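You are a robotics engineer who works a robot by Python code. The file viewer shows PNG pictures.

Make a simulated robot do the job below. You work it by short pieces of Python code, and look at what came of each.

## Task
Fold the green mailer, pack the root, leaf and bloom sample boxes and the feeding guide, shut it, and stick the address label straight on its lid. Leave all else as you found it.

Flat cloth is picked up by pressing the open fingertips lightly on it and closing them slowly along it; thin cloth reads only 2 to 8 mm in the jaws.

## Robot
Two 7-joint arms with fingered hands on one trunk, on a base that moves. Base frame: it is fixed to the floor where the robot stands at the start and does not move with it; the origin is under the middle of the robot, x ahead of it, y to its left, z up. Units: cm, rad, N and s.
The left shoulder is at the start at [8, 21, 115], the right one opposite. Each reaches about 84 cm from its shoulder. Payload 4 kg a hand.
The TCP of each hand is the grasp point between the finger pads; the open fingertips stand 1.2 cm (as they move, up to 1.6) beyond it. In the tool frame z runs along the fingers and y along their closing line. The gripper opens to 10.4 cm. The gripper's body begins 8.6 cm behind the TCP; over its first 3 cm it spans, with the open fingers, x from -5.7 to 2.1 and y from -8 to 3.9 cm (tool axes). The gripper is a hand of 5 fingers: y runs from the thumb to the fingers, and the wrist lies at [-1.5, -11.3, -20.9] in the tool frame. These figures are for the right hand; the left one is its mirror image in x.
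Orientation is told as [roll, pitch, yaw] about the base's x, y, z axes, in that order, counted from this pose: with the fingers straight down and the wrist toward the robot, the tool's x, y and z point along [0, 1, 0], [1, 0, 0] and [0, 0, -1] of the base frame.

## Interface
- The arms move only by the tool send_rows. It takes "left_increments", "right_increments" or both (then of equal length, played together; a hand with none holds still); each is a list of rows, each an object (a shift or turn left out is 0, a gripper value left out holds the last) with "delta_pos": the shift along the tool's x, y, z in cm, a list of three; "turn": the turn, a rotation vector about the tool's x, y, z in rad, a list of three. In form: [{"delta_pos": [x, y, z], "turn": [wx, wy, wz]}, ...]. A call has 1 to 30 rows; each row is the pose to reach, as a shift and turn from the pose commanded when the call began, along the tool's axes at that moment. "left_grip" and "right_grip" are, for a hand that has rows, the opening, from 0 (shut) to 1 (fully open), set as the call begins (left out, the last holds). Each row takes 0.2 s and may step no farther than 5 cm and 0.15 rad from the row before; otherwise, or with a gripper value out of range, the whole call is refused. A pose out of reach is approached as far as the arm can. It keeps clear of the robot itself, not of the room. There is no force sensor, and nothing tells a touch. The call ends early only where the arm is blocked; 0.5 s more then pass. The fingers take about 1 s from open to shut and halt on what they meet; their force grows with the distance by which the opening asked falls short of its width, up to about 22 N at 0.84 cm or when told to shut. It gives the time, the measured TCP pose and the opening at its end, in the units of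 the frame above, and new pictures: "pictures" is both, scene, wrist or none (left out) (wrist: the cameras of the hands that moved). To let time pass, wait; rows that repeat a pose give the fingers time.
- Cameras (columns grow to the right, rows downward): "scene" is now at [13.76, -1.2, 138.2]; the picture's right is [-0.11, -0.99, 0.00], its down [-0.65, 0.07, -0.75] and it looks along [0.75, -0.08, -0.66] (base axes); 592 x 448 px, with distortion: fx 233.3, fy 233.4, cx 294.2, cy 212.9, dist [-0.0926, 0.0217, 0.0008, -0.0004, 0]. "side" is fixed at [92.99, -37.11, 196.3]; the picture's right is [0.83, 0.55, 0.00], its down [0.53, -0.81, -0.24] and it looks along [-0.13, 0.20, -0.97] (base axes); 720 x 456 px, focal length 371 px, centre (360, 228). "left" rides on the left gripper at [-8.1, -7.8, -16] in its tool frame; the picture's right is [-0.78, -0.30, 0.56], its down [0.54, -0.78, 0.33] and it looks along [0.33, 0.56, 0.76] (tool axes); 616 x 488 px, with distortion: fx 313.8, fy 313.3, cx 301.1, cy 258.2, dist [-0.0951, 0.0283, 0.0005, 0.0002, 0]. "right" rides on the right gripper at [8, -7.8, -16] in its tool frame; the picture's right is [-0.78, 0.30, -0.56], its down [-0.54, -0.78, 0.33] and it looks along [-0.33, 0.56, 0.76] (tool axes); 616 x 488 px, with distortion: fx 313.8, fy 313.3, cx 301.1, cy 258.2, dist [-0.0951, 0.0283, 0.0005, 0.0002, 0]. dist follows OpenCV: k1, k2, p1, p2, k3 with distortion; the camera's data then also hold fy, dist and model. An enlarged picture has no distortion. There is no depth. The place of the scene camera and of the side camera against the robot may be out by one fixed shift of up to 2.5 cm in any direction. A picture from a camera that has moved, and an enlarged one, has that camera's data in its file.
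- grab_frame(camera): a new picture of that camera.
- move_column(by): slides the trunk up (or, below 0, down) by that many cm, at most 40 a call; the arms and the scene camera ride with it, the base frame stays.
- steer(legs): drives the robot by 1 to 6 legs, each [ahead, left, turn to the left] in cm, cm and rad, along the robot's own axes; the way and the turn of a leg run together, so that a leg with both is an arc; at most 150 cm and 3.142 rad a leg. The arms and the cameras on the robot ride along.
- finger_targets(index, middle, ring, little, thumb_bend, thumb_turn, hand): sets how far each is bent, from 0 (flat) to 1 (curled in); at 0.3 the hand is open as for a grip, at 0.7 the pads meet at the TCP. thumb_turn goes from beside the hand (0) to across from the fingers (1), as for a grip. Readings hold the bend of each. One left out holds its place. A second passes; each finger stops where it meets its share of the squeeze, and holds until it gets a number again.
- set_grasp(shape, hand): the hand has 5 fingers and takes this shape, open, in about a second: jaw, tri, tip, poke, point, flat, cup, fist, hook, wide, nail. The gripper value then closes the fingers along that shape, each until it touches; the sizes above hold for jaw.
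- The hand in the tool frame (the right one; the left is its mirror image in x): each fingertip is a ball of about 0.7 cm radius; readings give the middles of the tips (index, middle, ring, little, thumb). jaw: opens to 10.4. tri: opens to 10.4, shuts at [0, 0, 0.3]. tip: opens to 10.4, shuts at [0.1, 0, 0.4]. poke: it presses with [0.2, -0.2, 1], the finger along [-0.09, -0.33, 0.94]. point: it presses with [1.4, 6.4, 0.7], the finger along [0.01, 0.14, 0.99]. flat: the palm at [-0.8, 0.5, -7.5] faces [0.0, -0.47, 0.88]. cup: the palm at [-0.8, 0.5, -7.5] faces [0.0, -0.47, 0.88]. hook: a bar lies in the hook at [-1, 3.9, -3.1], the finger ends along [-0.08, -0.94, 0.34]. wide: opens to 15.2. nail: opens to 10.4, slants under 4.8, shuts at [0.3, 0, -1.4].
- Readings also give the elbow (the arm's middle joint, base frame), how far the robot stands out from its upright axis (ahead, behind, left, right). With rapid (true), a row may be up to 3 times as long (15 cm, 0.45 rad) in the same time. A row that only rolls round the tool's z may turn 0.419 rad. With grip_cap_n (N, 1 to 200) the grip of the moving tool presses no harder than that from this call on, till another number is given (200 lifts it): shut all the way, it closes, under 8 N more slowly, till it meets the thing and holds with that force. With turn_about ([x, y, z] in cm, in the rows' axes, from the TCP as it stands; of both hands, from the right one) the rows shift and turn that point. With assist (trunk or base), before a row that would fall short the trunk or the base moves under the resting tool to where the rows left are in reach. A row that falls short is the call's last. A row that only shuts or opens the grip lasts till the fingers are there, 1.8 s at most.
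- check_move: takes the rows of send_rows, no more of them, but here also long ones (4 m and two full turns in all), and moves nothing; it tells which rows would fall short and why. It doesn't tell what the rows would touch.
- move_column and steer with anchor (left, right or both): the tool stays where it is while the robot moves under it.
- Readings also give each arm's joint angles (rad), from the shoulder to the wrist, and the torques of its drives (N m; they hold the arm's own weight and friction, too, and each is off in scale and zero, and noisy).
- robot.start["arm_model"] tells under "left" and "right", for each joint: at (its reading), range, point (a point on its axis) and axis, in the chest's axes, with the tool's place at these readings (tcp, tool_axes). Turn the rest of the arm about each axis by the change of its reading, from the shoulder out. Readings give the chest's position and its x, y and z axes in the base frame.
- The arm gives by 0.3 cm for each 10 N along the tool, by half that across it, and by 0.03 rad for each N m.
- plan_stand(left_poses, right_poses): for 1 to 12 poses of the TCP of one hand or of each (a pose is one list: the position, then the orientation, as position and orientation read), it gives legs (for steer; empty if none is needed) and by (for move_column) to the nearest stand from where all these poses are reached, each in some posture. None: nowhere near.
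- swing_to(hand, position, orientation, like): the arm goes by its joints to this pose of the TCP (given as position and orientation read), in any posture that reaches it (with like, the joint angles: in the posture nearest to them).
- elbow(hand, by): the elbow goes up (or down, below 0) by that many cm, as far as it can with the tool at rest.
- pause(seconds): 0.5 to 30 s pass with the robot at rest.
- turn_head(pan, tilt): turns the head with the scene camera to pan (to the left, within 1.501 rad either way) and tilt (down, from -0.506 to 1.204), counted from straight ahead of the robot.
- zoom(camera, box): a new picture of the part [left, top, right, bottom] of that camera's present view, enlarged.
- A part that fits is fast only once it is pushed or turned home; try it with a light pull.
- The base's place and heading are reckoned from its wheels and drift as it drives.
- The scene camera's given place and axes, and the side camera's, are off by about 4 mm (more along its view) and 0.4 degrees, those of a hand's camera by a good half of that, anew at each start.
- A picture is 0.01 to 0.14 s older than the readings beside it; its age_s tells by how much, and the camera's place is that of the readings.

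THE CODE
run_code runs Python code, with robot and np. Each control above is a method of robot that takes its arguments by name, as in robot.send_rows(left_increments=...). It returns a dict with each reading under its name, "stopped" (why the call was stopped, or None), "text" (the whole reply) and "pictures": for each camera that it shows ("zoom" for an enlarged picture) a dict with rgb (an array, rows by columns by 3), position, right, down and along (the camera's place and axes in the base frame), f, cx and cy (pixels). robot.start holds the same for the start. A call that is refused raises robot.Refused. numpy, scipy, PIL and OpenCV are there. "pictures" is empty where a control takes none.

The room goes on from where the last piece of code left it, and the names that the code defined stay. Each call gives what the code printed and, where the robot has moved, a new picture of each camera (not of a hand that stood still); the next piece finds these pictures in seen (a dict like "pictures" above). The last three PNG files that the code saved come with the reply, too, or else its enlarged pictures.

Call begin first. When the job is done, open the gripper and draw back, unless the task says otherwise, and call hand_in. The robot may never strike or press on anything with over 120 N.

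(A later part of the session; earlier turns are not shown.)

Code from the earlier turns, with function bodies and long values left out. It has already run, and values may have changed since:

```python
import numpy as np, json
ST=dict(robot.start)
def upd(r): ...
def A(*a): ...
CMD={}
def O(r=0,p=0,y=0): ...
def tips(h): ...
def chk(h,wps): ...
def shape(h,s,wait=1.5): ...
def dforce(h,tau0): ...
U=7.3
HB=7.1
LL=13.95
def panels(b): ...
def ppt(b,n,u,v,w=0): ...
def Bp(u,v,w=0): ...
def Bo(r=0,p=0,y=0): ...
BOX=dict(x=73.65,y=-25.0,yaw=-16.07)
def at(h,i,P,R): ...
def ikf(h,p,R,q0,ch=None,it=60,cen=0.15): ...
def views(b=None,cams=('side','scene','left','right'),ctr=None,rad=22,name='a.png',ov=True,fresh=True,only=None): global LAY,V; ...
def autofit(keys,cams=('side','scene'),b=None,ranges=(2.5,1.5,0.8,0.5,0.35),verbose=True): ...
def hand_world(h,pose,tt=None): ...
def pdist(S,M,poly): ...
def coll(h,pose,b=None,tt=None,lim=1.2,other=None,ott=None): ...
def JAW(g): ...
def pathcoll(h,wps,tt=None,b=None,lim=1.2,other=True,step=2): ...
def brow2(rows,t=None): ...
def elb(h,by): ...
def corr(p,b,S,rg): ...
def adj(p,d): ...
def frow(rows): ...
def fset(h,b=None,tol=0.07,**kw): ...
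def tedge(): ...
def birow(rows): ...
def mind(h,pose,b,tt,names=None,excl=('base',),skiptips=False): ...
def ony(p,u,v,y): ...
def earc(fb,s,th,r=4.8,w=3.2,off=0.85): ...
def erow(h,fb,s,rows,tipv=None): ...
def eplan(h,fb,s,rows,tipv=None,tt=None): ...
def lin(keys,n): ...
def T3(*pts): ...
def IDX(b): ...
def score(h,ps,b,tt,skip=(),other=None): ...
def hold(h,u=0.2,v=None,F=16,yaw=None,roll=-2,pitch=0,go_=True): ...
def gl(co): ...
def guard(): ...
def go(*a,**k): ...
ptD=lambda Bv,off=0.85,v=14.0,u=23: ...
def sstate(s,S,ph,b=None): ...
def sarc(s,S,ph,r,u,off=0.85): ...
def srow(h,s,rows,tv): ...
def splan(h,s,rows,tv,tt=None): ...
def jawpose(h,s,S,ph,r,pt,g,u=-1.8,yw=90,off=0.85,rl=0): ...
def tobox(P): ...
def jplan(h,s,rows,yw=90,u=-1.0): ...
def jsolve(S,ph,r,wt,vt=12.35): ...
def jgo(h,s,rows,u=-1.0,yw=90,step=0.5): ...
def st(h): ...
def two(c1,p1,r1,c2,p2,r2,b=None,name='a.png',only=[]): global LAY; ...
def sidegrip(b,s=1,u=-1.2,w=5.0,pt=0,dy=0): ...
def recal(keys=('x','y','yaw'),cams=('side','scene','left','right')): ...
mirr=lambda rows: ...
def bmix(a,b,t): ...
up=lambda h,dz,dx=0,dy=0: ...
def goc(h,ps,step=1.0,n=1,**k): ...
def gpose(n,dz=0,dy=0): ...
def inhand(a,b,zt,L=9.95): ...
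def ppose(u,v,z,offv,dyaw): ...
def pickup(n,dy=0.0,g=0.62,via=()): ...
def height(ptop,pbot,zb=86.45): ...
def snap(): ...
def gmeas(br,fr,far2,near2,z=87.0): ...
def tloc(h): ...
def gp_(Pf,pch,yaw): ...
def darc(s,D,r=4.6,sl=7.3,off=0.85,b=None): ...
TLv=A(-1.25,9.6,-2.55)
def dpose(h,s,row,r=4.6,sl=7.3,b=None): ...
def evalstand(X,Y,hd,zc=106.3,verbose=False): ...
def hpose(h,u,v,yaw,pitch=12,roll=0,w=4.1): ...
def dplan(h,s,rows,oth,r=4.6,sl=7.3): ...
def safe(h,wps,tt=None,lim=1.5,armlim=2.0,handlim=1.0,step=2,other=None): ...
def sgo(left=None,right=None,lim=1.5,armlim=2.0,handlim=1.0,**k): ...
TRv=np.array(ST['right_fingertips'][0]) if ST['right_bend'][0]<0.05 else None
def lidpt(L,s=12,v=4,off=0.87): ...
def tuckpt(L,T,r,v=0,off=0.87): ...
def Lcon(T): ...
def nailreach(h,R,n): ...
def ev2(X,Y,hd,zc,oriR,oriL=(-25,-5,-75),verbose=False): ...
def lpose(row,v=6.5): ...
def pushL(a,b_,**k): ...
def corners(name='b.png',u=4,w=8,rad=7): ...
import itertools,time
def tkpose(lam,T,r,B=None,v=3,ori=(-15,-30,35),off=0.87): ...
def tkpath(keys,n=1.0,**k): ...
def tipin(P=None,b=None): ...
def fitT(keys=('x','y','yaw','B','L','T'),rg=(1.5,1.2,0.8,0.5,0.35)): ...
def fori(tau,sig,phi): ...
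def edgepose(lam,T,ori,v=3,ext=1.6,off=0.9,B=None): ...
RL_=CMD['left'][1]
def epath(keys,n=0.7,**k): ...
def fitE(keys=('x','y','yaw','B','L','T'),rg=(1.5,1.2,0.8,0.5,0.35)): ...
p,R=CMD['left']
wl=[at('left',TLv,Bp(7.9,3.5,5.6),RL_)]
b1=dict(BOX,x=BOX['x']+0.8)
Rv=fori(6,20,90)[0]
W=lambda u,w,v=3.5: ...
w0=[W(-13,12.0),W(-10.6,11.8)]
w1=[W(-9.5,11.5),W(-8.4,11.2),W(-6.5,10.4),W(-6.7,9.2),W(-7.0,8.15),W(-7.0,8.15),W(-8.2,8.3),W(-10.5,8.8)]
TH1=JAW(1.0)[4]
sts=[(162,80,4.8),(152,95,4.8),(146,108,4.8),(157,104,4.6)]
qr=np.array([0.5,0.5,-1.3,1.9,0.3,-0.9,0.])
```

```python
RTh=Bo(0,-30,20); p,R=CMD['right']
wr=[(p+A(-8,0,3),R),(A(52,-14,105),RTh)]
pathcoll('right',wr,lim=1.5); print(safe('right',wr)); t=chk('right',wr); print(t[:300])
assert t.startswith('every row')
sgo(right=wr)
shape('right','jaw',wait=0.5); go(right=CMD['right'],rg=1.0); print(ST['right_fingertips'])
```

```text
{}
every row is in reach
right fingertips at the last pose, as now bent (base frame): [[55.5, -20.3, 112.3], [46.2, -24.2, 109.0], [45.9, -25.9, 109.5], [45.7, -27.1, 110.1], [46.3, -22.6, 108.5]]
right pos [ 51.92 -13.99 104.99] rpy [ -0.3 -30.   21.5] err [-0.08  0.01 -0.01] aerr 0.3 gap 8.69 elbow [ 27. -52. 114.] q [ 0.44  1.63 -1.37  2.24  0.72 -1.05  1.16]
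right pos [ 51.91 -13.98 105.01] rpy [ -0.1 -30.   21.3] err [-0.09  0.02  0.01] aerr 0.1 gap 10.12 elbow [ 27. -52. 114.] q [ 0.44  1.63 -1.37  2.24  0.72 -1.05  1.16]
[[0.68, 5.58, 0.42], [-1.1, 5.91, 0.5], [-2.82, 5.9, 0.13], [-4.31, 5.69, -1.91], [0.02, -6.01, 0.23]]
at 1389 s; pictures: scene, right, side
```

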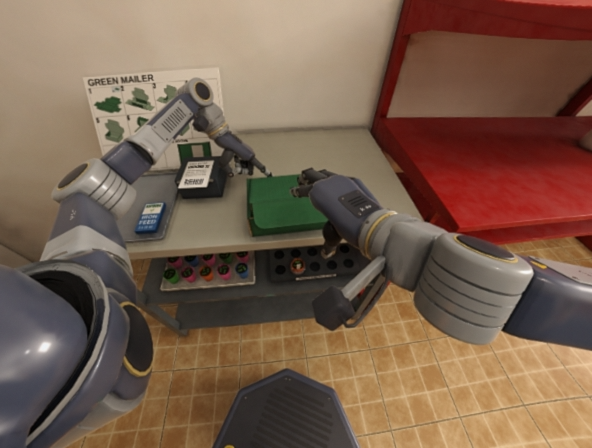

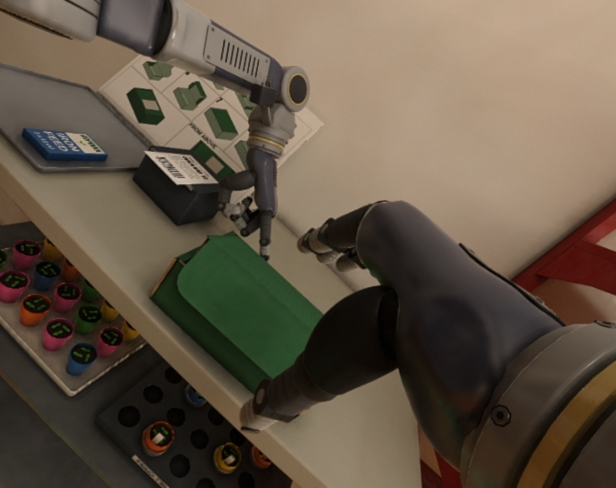

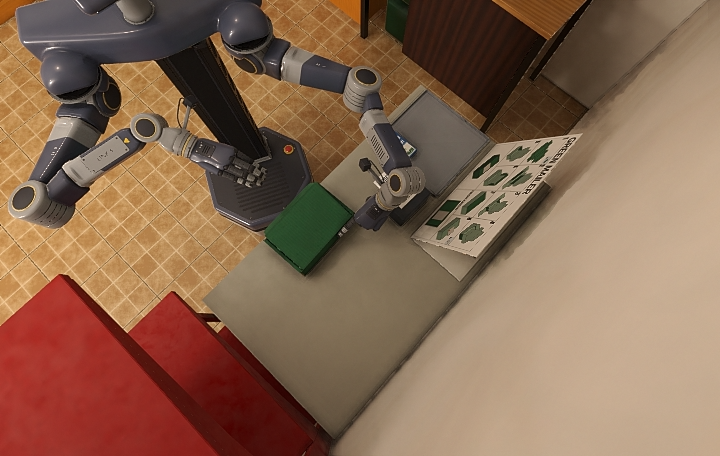

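```python
elb('right',-12)
TH1=np.array(ST['right_fingertips'][4])
def thp(lam,T,r=4.8,off=0.87,v=3.6,dx=0):
    b=dict(BOX,L=lam-BOX['B'],T=T,x=BOX['x']+dx); P=ppt(b,'T',U+HB+LL+r,v,-off); return at('right',TH1,P,RTh),b,P
w0=[thp(162.3,79.6,off=6)[0],thp(162.3,79.6,off=1.6)[0]]
pathcoll('right',w0); sgo(right=w0)
def fitH(keys=('x','y','yaw','B','L','T'),rg=(1.5,1.2,0.8,0.5,0.35)):
    views(BOX,rad=18); autofit(list(keys),cams=('side','scene','right','left'),ranges=rg); views(BOX,fresh=False)
    print('lam %.1f'%(BOX['B']+BOX['L']),'thumb',tobox(tips('right')[4]),'in tuck',tipin(tips('right')[4]),'cmd',tipin(CMD['right'][0]+CMD['right'][1]@TH1),'left tip',tobox(tips('left')[0]),'edge',tobox(ppt(BOX,'T',U+HB+LL+6.6,3,0)))
w1=[thp(162.3,86,dx=0.2)[0],thp(158,89,dx=0.3)[0],thp(152,93,dx=0.4)[0],thp(146,97,dx=0.45)[0]]
print([tobox(x[0]+x[1]@TH1).round(1).tolist() for x in w1])
sgo(right=w1,step=0.5)
BOX.update(L=54,T=95)
fitH()
```

```text
right pos [ 51.95 -13.94 105.01] rpy [ -0.1 -30.   21.3] err [0. 0. 0.] aerr 0.0 gap 10.11 elbow [ 29. -48. 103.] q [ 0.32  1.25 -1.16  2.24  0.65 -1.3   0.83]
  9 [65.73 -7.56 97.35] T-thumbT 0.8
right pos [65.76 -7.46 97.45] rpy [ -0.1 -30.   21.3] err [0.03 0.1  0.1 ] aerr 0.1 gap 10.11 elbow [ 34. -41. 101.] q [ 0.01  1.15 -1.29  1.68  0.4  -0.96  0.8 ]
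[[-8.8, 3.6, 7.2], [-8.4, 3.6, 8.2], [-7.8, 3.6, 9.7], [-7.2, 3.6, 11.0]]
right pos [ 68.52  -7.54 100.6 ] rpy [ -0.1 -29.8  21.2] err [-0.11 -0.02  0.09] aerr 0.3 gap 9.76 elbow [ 36. -41. 103.] q [-0.05  1.26 -1.23  1.56  0.52 -0.94  0.74]
{'x': 71.24, 'y': -12.73, 'yaw': -0.1, 'B': 93.4, 'L': 52.53, 'T': 100.18} n [170, 86, 80, 128] med 0.06
lam 145.9 thumb [-7.54  3.27 11.28] in tuck [ 4.48  3.27 -1.15] cmd [ 4.65  3.38 -0.89] left tip [7.6  2.97 6.28] edge [-7.35  3.    8.87]
at 1399 s; pictures: scene, right, left, side, a.png
```

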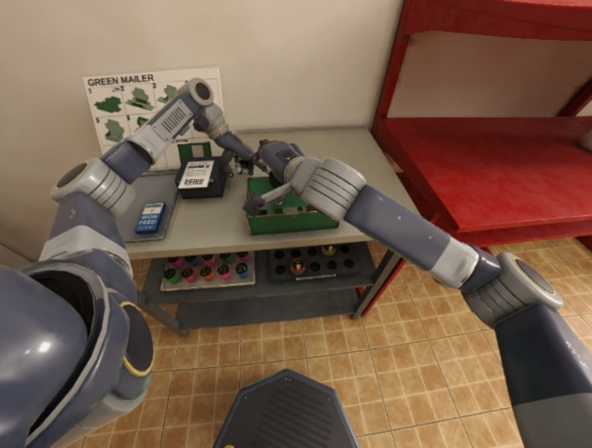

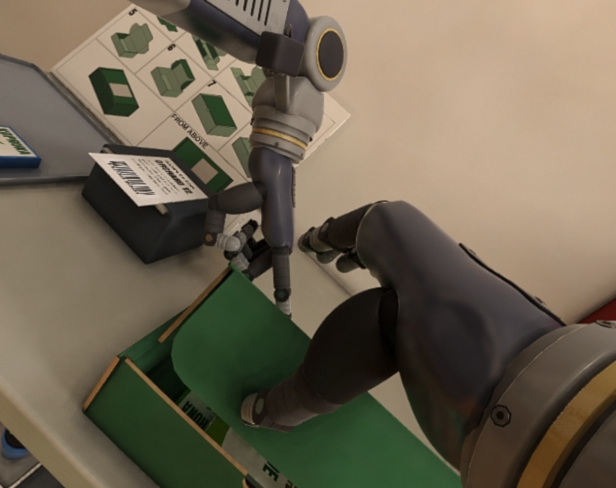

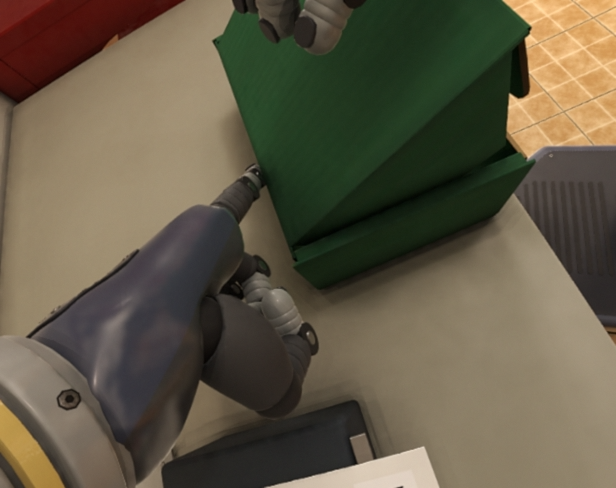

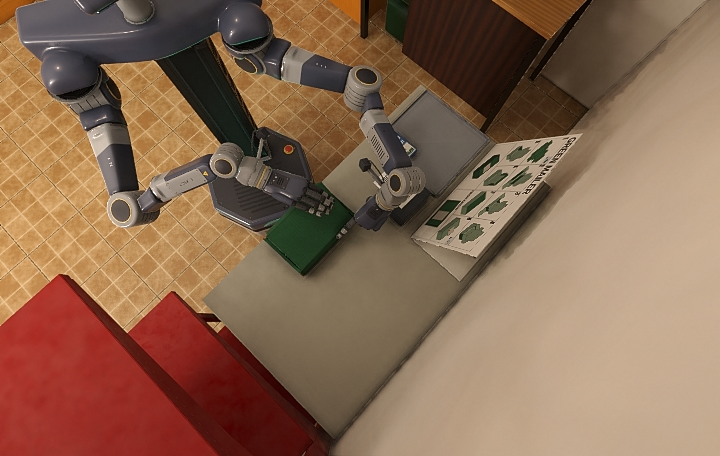

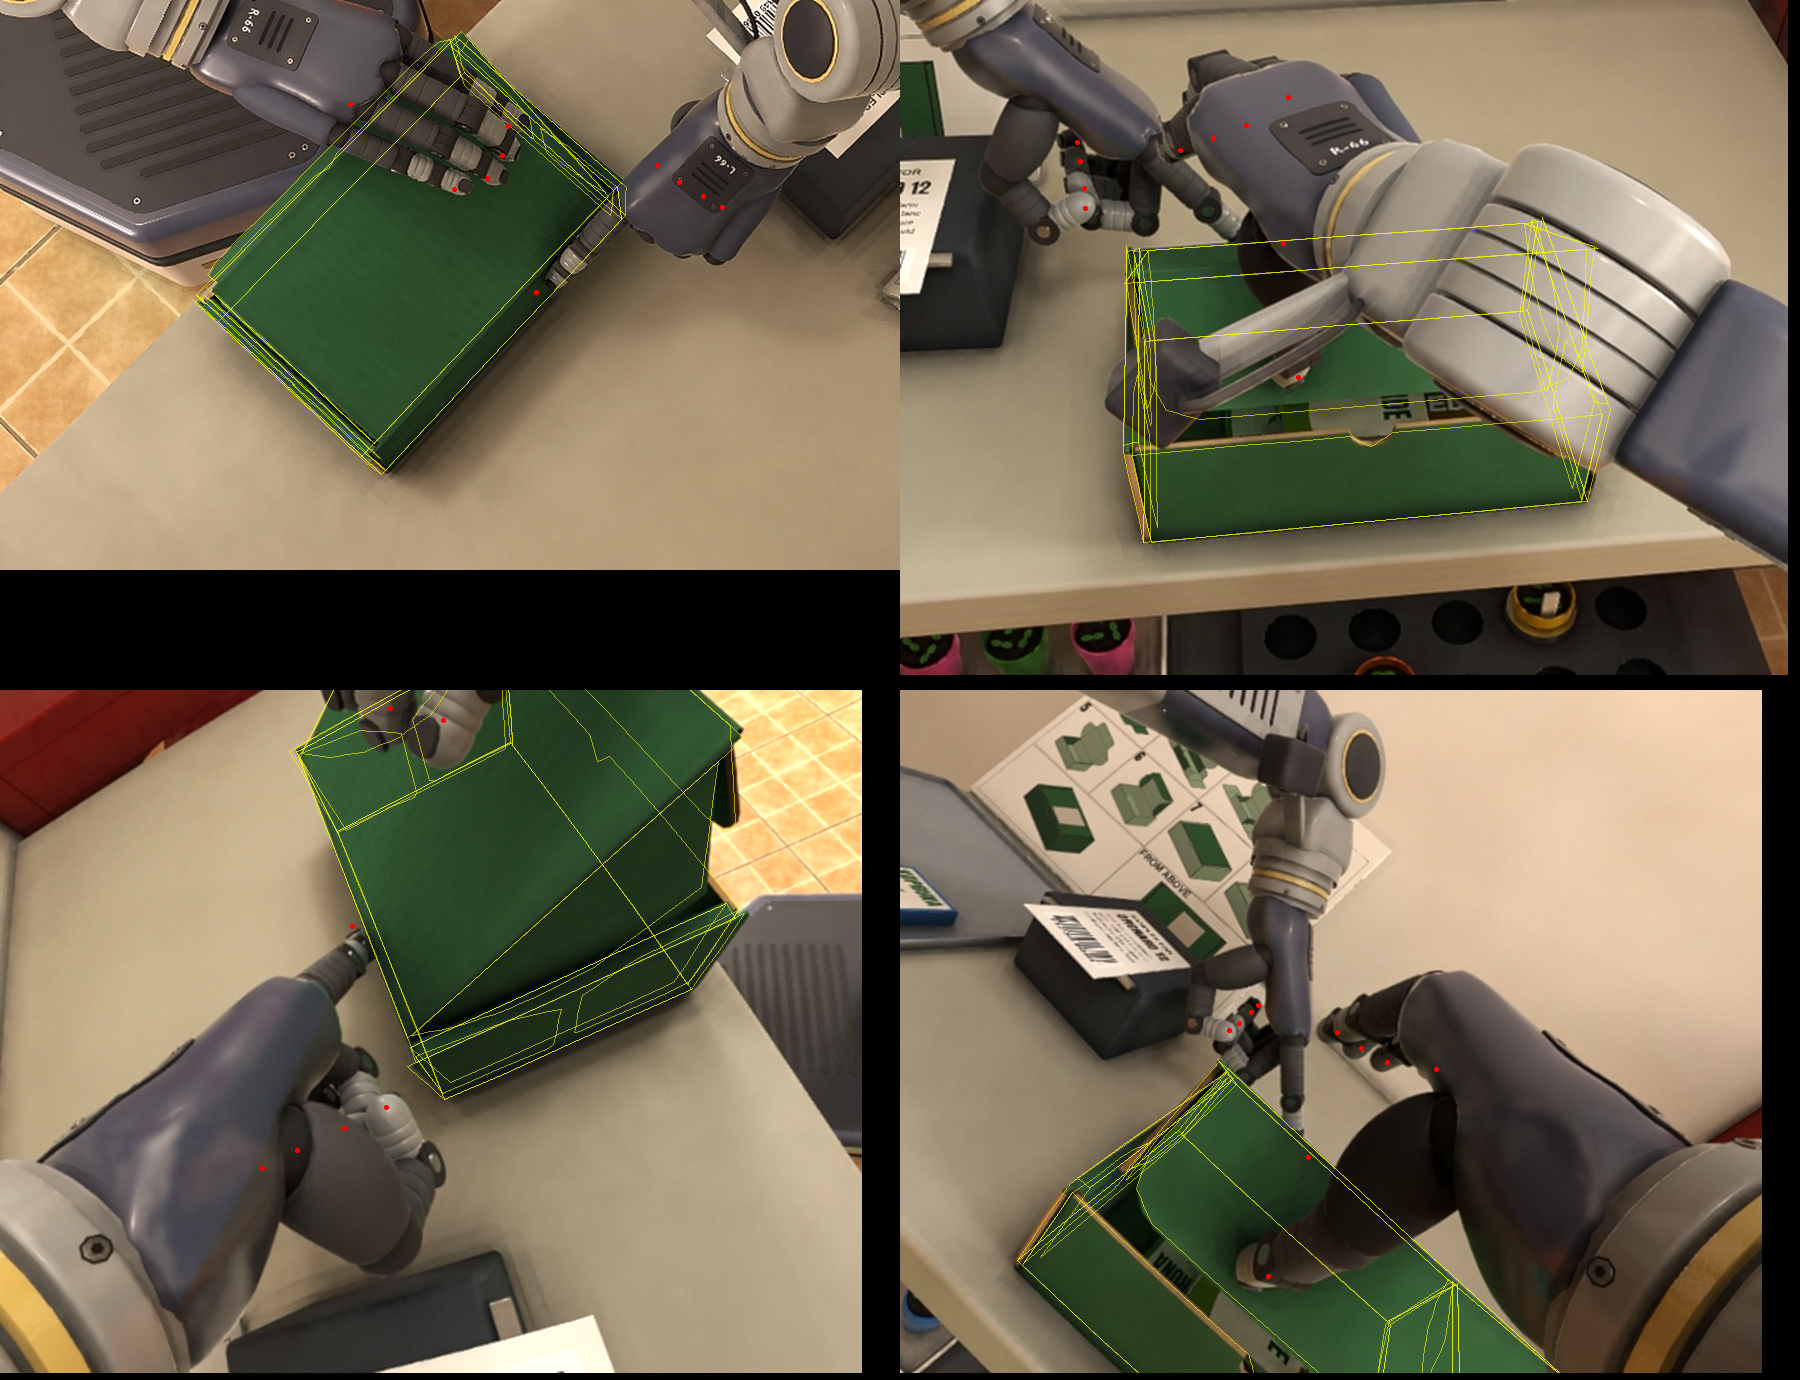

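```python
w1=[thp(146.5,110,r=4.6,dx=0.1)[0],thp(151,109,r=4.6,dx=0.1)[0],thp(158,106,r=4.6,dx=0.1)[0]]
print([tobox(x[0]+x[1]@TH1).round(1).tolist() for x in w1])
sgo(right=w1,step=0.5)
BOX.update(L=64,T=105)
fitH()
```

```text
[[-6.6, 3.6, 10.5], [-6.9, 3.6, 9.5], [-7.3, 3.6, 7.8]]
right pos [68.42 -7.18 97.45] rpy [ -0.1 -29.8  21.2] err [-0.27  0.11  0.12] aerr 0.3 gap 9.26 elbow [ 35. -40. 102.] q [-0.04  1.19 -1.27  1.55  0.44 -0.89  0.77]
{'x': 71.13, 'y': -12.74, 'yaw': -1.72, 'B': 94.01, 'L': 63.7, 'T': 114.77} n [151, 107, 91, 124] med 0.09
lam 157.7 thumb [-7.36  3.59  8.19] in tuck [ 4.13  3.59 -1.44] cmd [ 4.49  3.41 -1.38] left tip [7.65 3.74 6.  ] edge [-5.82  3.    5.78]
at 1407 s; pictures: scene, right, left, side, a.png
```

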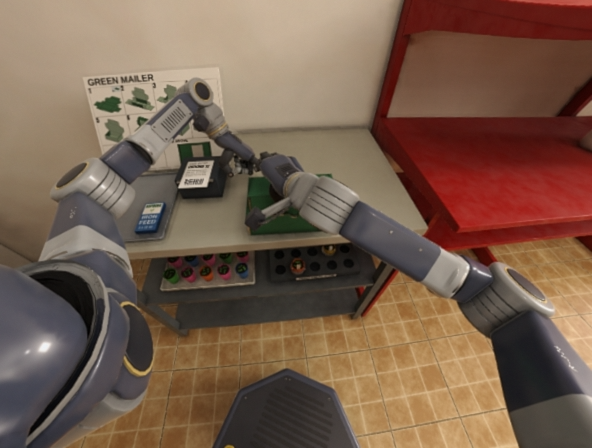

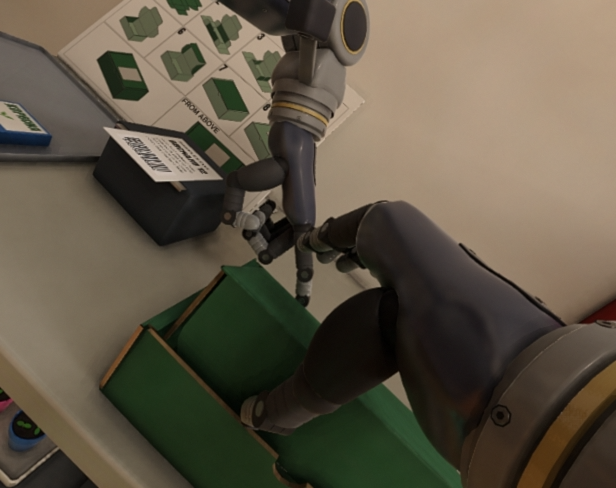

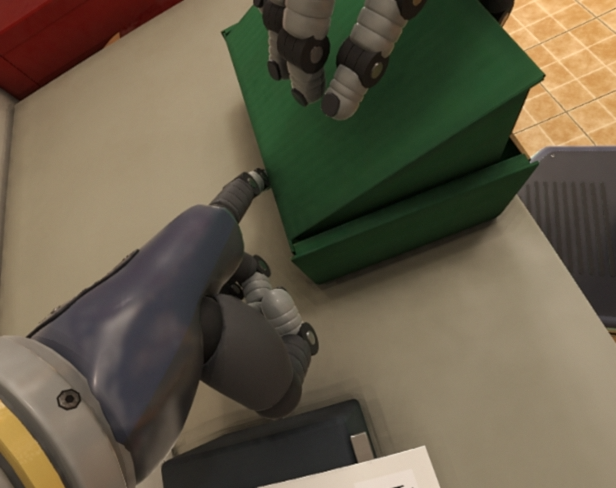

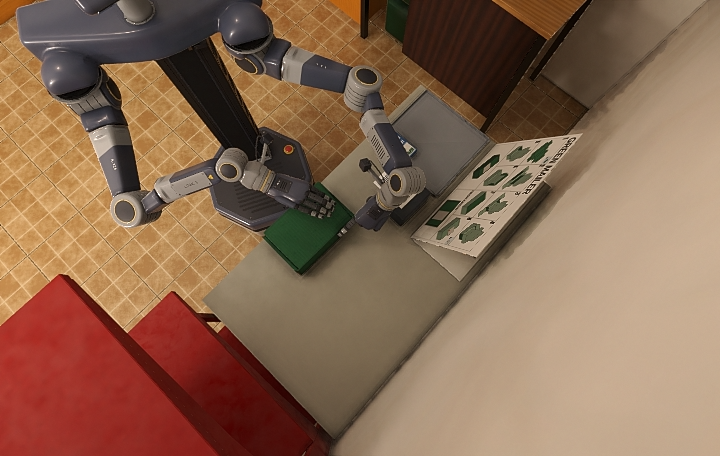

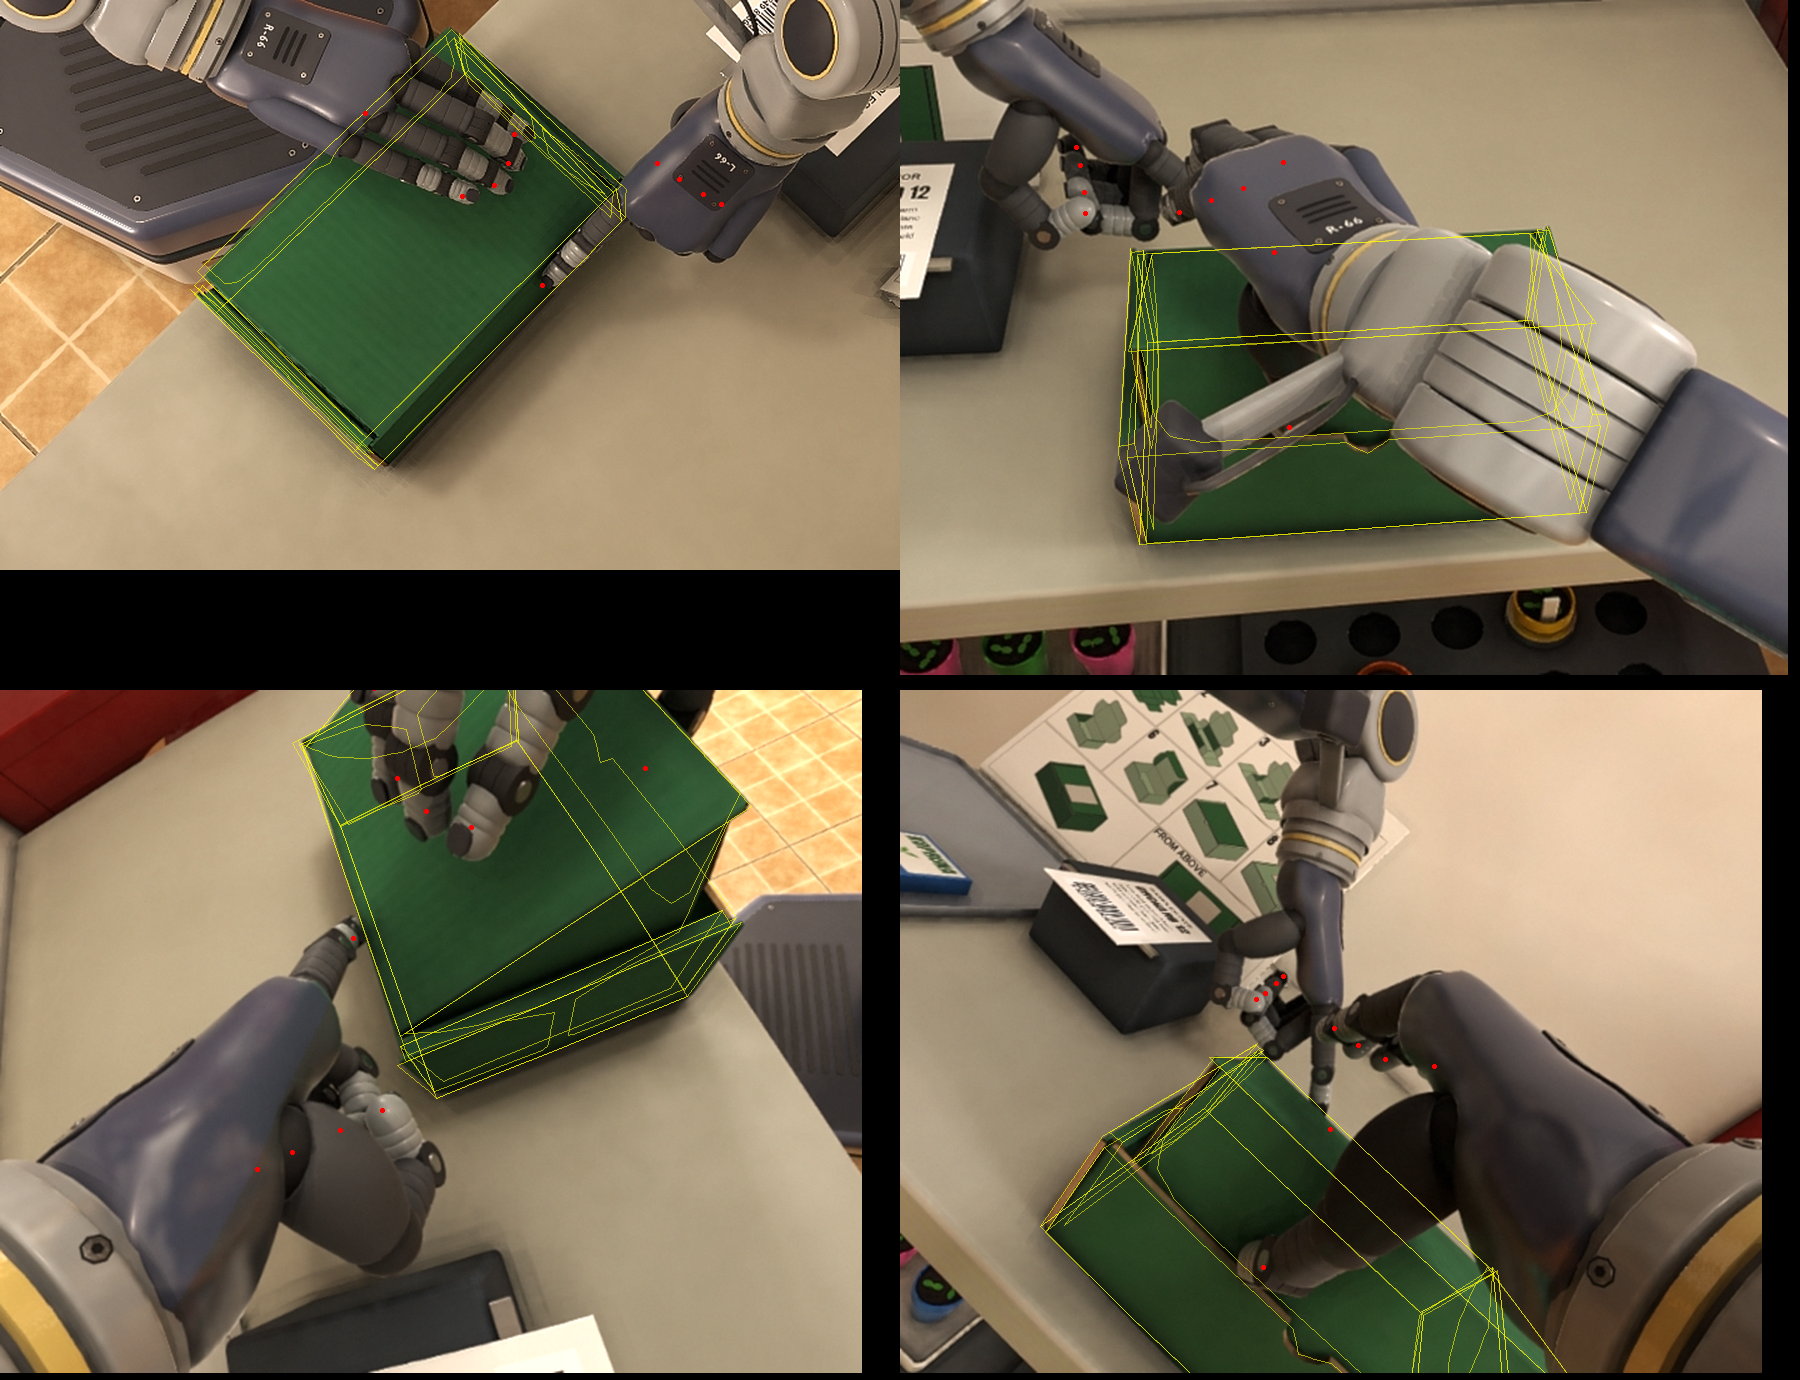

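```python
p,R=CMD['right']; sgo(right=[(p+A(-1.5,0,0),R),(p+A(-3,0,0.6),R)],step=0.5)
p,R=CMD['left']; sgo(left=(p+A(1.2,0,0),R),lim=0.8,step=0.6)
BOX.update(T=102)
fitH()
```

```text
right pos [65.75 -7.16 98.06] rpy [ -0.2 -30.   21.2] err [0.06 0.13 0.13] aerr 0.2 gap 9.68 elbow [ 34. -41. 101.] q [-0.01  1.17 -1.27  1.68  0.41 -0.97  0.8 ]
left margins {'holder': 2.1}
left pos [80.08  1.13 91.29] rpy [-15.5  11.9 -89.1] err [-0.12  0.    0.12] aerr 0.5 gap 8.55 elbow [ 60.  21. 109.] q [ 0.83  1.46 -1.26  0.73  1.76 -1.7  -0.99]
{'x': 70.44, 'y': -13.19, 'yaw': -5.33, 'B': 93.52, 'L': 64.44, 'T': 108.1} n [146, 99, 116, 134] med 0.06
lam 158.0 thumb [-9.84  3.33  8.72] in tuck [ 3.85  3.33 -3.51] cmd [ 4.14  3.17 -3.49] left tip [8.8  5.22 5.58] edge [-6.52  3.    5.74]
at 1415 s; pictures: scene, right, left, side, a.png
```

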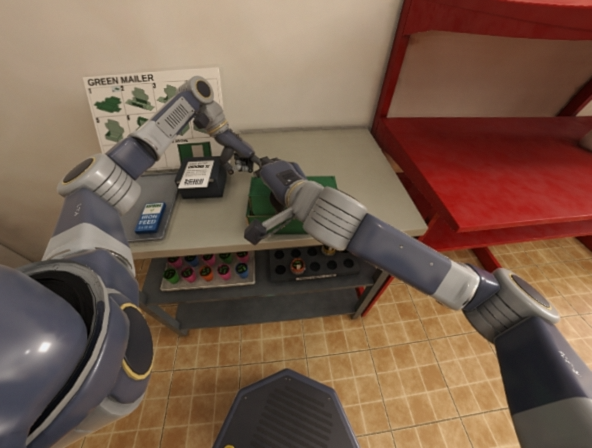

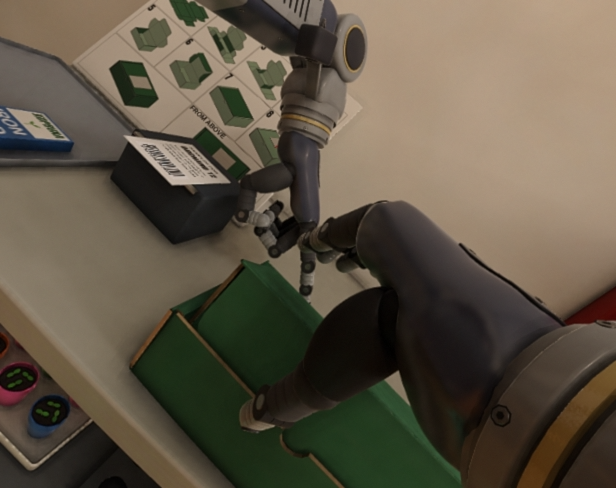

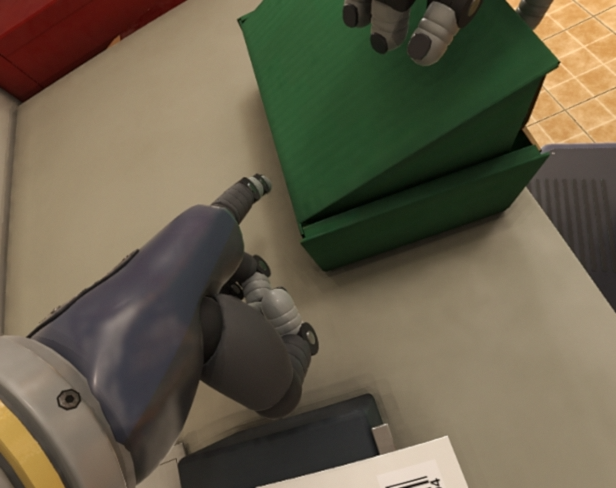

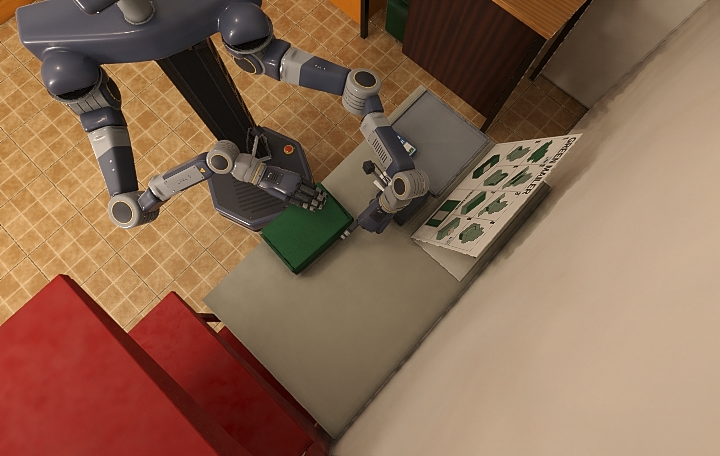

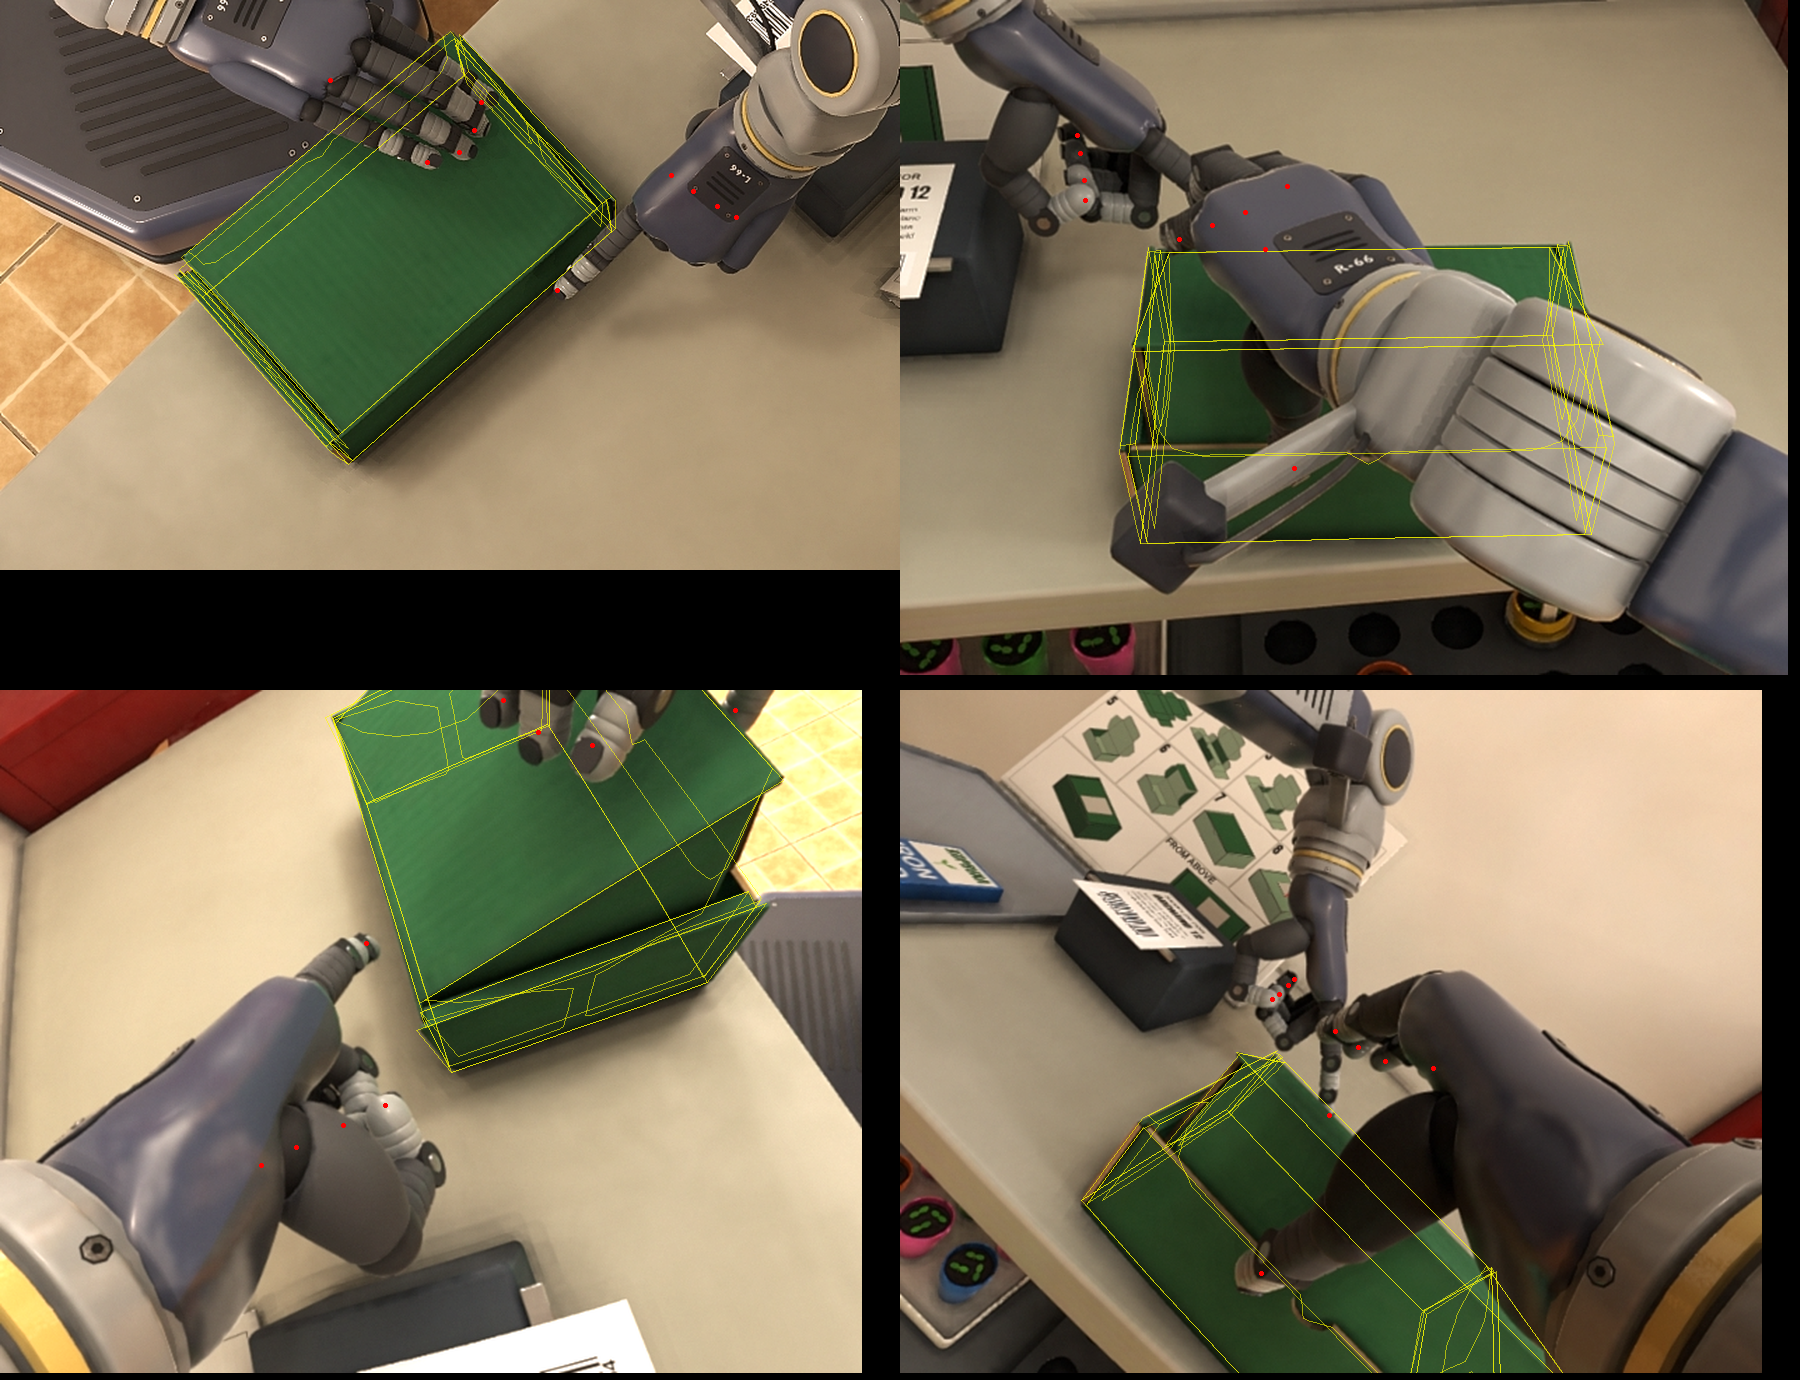

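```python
p,R=CMD['left']
wl=[(p+A(0,0,10),R),(A(72,12,107),O(-15,5,-75)),(A(62,14,107),O(-10,0,-60))]
pathcoll('left',wl); sgo(left=wl,lim=1.0)
p,R=CMD['right']; wr=[(p+A(-2,0,2),R),(p+A(-3,-2,12),R)]
pathcoll('right',wr); sgo(right=wr); go(right=CMD['right'],rg=0.0); upd(robot.pause(seconds=0.7)); print(ST['right_fingertips'])
TJ=A(-0.25,0.7,0.4)
def lidpress(lam,s=11.8,v=0,off=0.95,ori=(0,-8,20)):
    b=dict(BOX,L=lam-BOX['B']); P=ppt(b,'L',U+HB+s,v,-off); return at('right',TJ,P,Bo(*ori)),b
for lam in (158,170,180):
    ps,b=lidpress(lam); print(lam,ps[0],coll('right',ps,b,lim=1.0))
```

```text
left pos [ 62.05  14.04 107.17] rpy [-10.1  -0.1 -60. ] err [0.05 0.04 0.17] aerr 0.1 gap 8.55 elbow [ 41.  39. 109.] q [ 1.75  1.47 -0.91  1.74  2.04 -1.72 -0.32]
right pos [ 62.62  -9.29 110.27] rpy [ -0.2 -29.9  21.1] err [-0.07  0.    0.34] aerr 0.3 gap 9.68 elbow [ 36. -43. 108.] q [ 0.02  1.43 -1.07  1.77  0.72 -1.2   0.74]
right pos [ 62.74  -9.27 110.16] rpy [ -0.2 -29.9  21.1] err [0.05 0.02 0.23] aerr 0.3 gap 2.07 elbow [ 36. -43. 108.] q [ 0.02  1.42 -1.07  1.77  0.72 -1.2   0.74]
[[0.64, 4.11, 0.39], [-1.15, 0.27, 0.44], [-2.76, 0.38, 0.02], [-4.17, 0.48, -1.29], [0.2, -0.49, 0.28]]
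158 [ 65.95 -12.79  98.99] L-thumbT -0.4; L-thumb2 0.1; T-thumbT 0.3; T-thumb2 0.1
170 [ 65.08 -12.71  96.67] L-thumbT -0.1; L-thumb2 0.5; T-thumbT 0.3; T-thumb2 0.5
180 [ 64.74 -12.68  94.64] L-middleT 0.0; L-middle2 0.5; T-thumbT 0.4; T-thumb2 0.8
at 1430 s; pictures: scene, right, left, side
```

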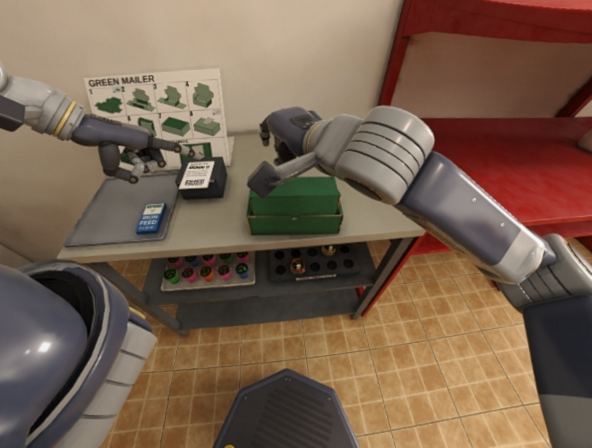

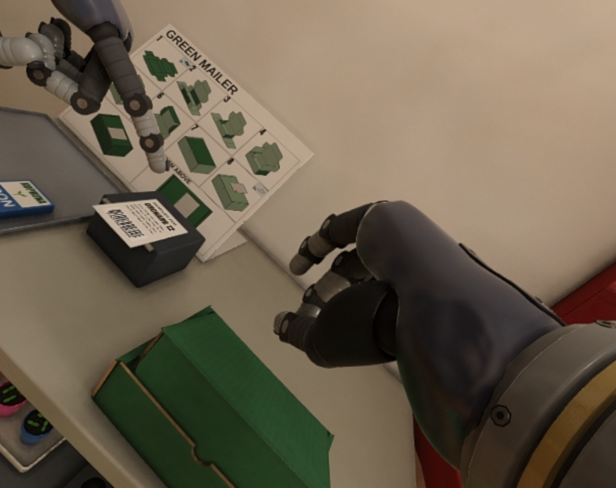

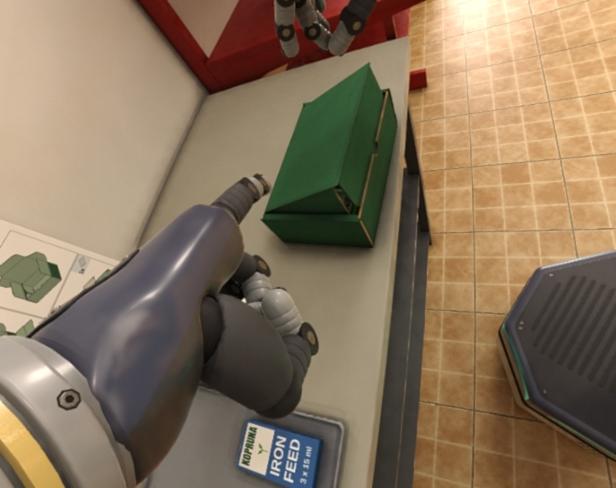

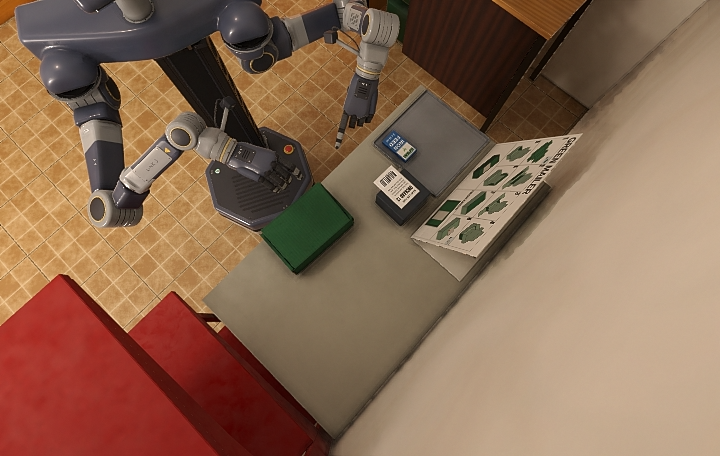

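```python
for i in range(5):
    upd(robot.pause(seconds=0.5)); print(ST['clock'],ST['right_fingertips'][0],ST['right_fingertips'][1],ST['right_fingertips'][4],ST['right_finger_gap'],ST['right_bend'],ST['right_shape'],'| L',ST['left_fingertips'][0])
```

```text
1431.7 [0.66, 1.6, 0.37] [-1.15, 0.27, 0.44] [0.05, -0.75, 0.29] 0.28 [0.63, 0.71, 0.71, 0.71, 0.71, 1.0] jaw | L [-1.23, 9.59, -2.39]
1432.2 [0.53, 0.95, 0.37] [-1.15, 0.27, 0.44] [0.05, -0.78, 0.26] 0.0 [0.68, 0.71, 0.71, 0.71, 0.69, 1.0] jaw | L [-1.23, 9.59, -2.39]
1432.8 [0.59, 0.57, 0.26] [-1.16, 0.2, 0.3] [0.04, -0.19, 0.03] 0.0 [0.71, 0.72, 0.71, 0.71, 0.71, 1.0] jaw | L [-1.23, 9.59, -2.39]
1433.3 [0.61, 0.56, 0.43] [-1.18, 0.09, 0.17] [0.01, 0.01, -0.01] 0.0 [0.7, 0.72, 0.71, 0.71, 0.74, 1.0] jaw | L [-1.23, 9.59, -2.39]
1433.8 [0.61, 0.56, 0.43] [-1.18, 0.09, 0.17] [0.01, 0.01, -0.01] 0.0 [0.7, 0.72, 0.71, 0.71, 0.74, 1.0] jaw | L [-1.23, 9.59, -2.39]
at 1434 s; pictures: scene, right, side
```

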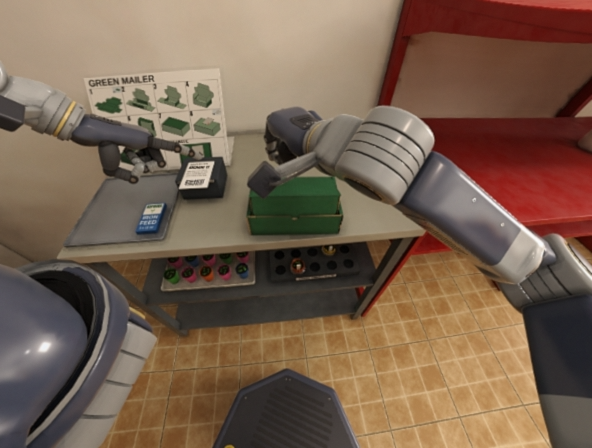

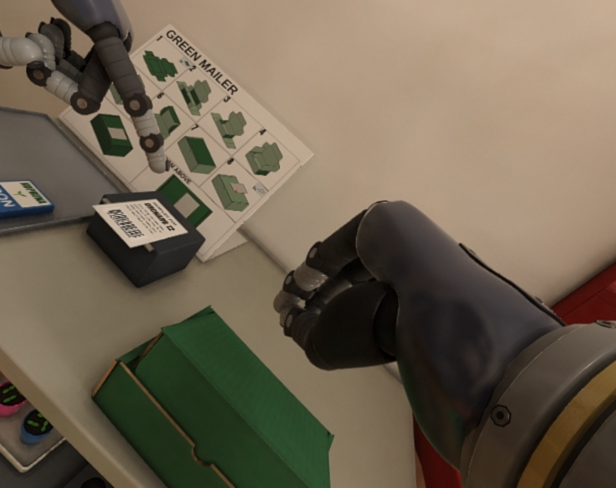

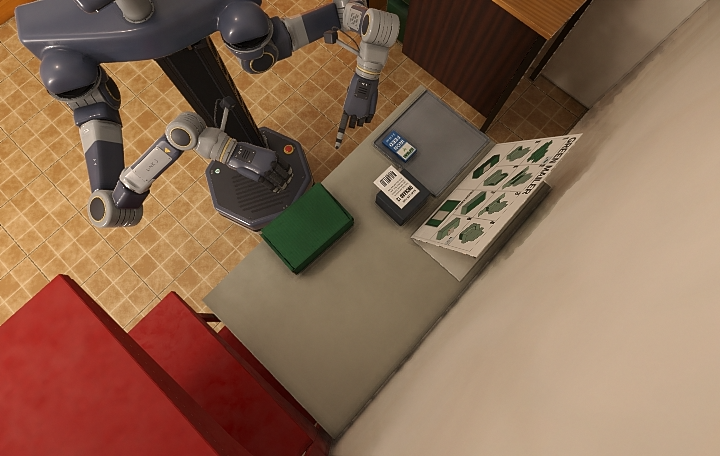

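```python
TJ=A(0,0.3,0.35); OP=(0,0,20)
w0=[lidpress(158,s=11.3,off=5,ori=OP)[0],lidpress(158,s=11.3,off=1.6,ori=OP)[0]]
pathcoll('right',w0); sgo(right=w0)
tau0=np.array(ST['right_joint torques'])
w1=[lidpress(l,s=11.3,off=0.95,ori=OP)[0] for l in (158,162,166,170,174,177)]
sgo(right=w1,step=0.6); print(dforce('right',tau0))
BOX.update(L=176-BOX['B'],T=93)
views(BOX,rad=18); autofit(['x','y','yaw','B','L'],cams=('side','scene','right','left'),ranges=(1.0,0.8,0.5,0.35)); views(BOX,fresh=False)
print(BOX['B']+BOX['L'])
```

```text
7 [ 67.15 -12.99  99.45] L-indexT 0.7
right pos [ 67.21 -12.94  99.5 ] rpy [ 0.1 -0.  14.6] err [0.06 0.05 0.05] aerr 0.2 gap 0.0 elbow [ 38. -39. 109.] q [-0.15  1.46 -1.13  1.25  0.98 -1.38  0.52]
right pos [ 65.83 -12.88  95.39] rpy [ 0.1 -0.  14.6] err [ 0.03 -0.02  0.11] aerr 0.2 gap 0.0 elbow [ 37. -40. 106.] q [-0.11  1.36 -1.18  1.34  0.91 -1.34  0.57]
[3.52 0.52 0.41]
{'x': 70.22, 'y': -13.19, 'yaw': -5.9, 'B': 95.47, 'L': 86.63} n [169, 137, 154, 188] med 0.12
182.1
at 1438 s; pictures: scene, right, side, a.png
```

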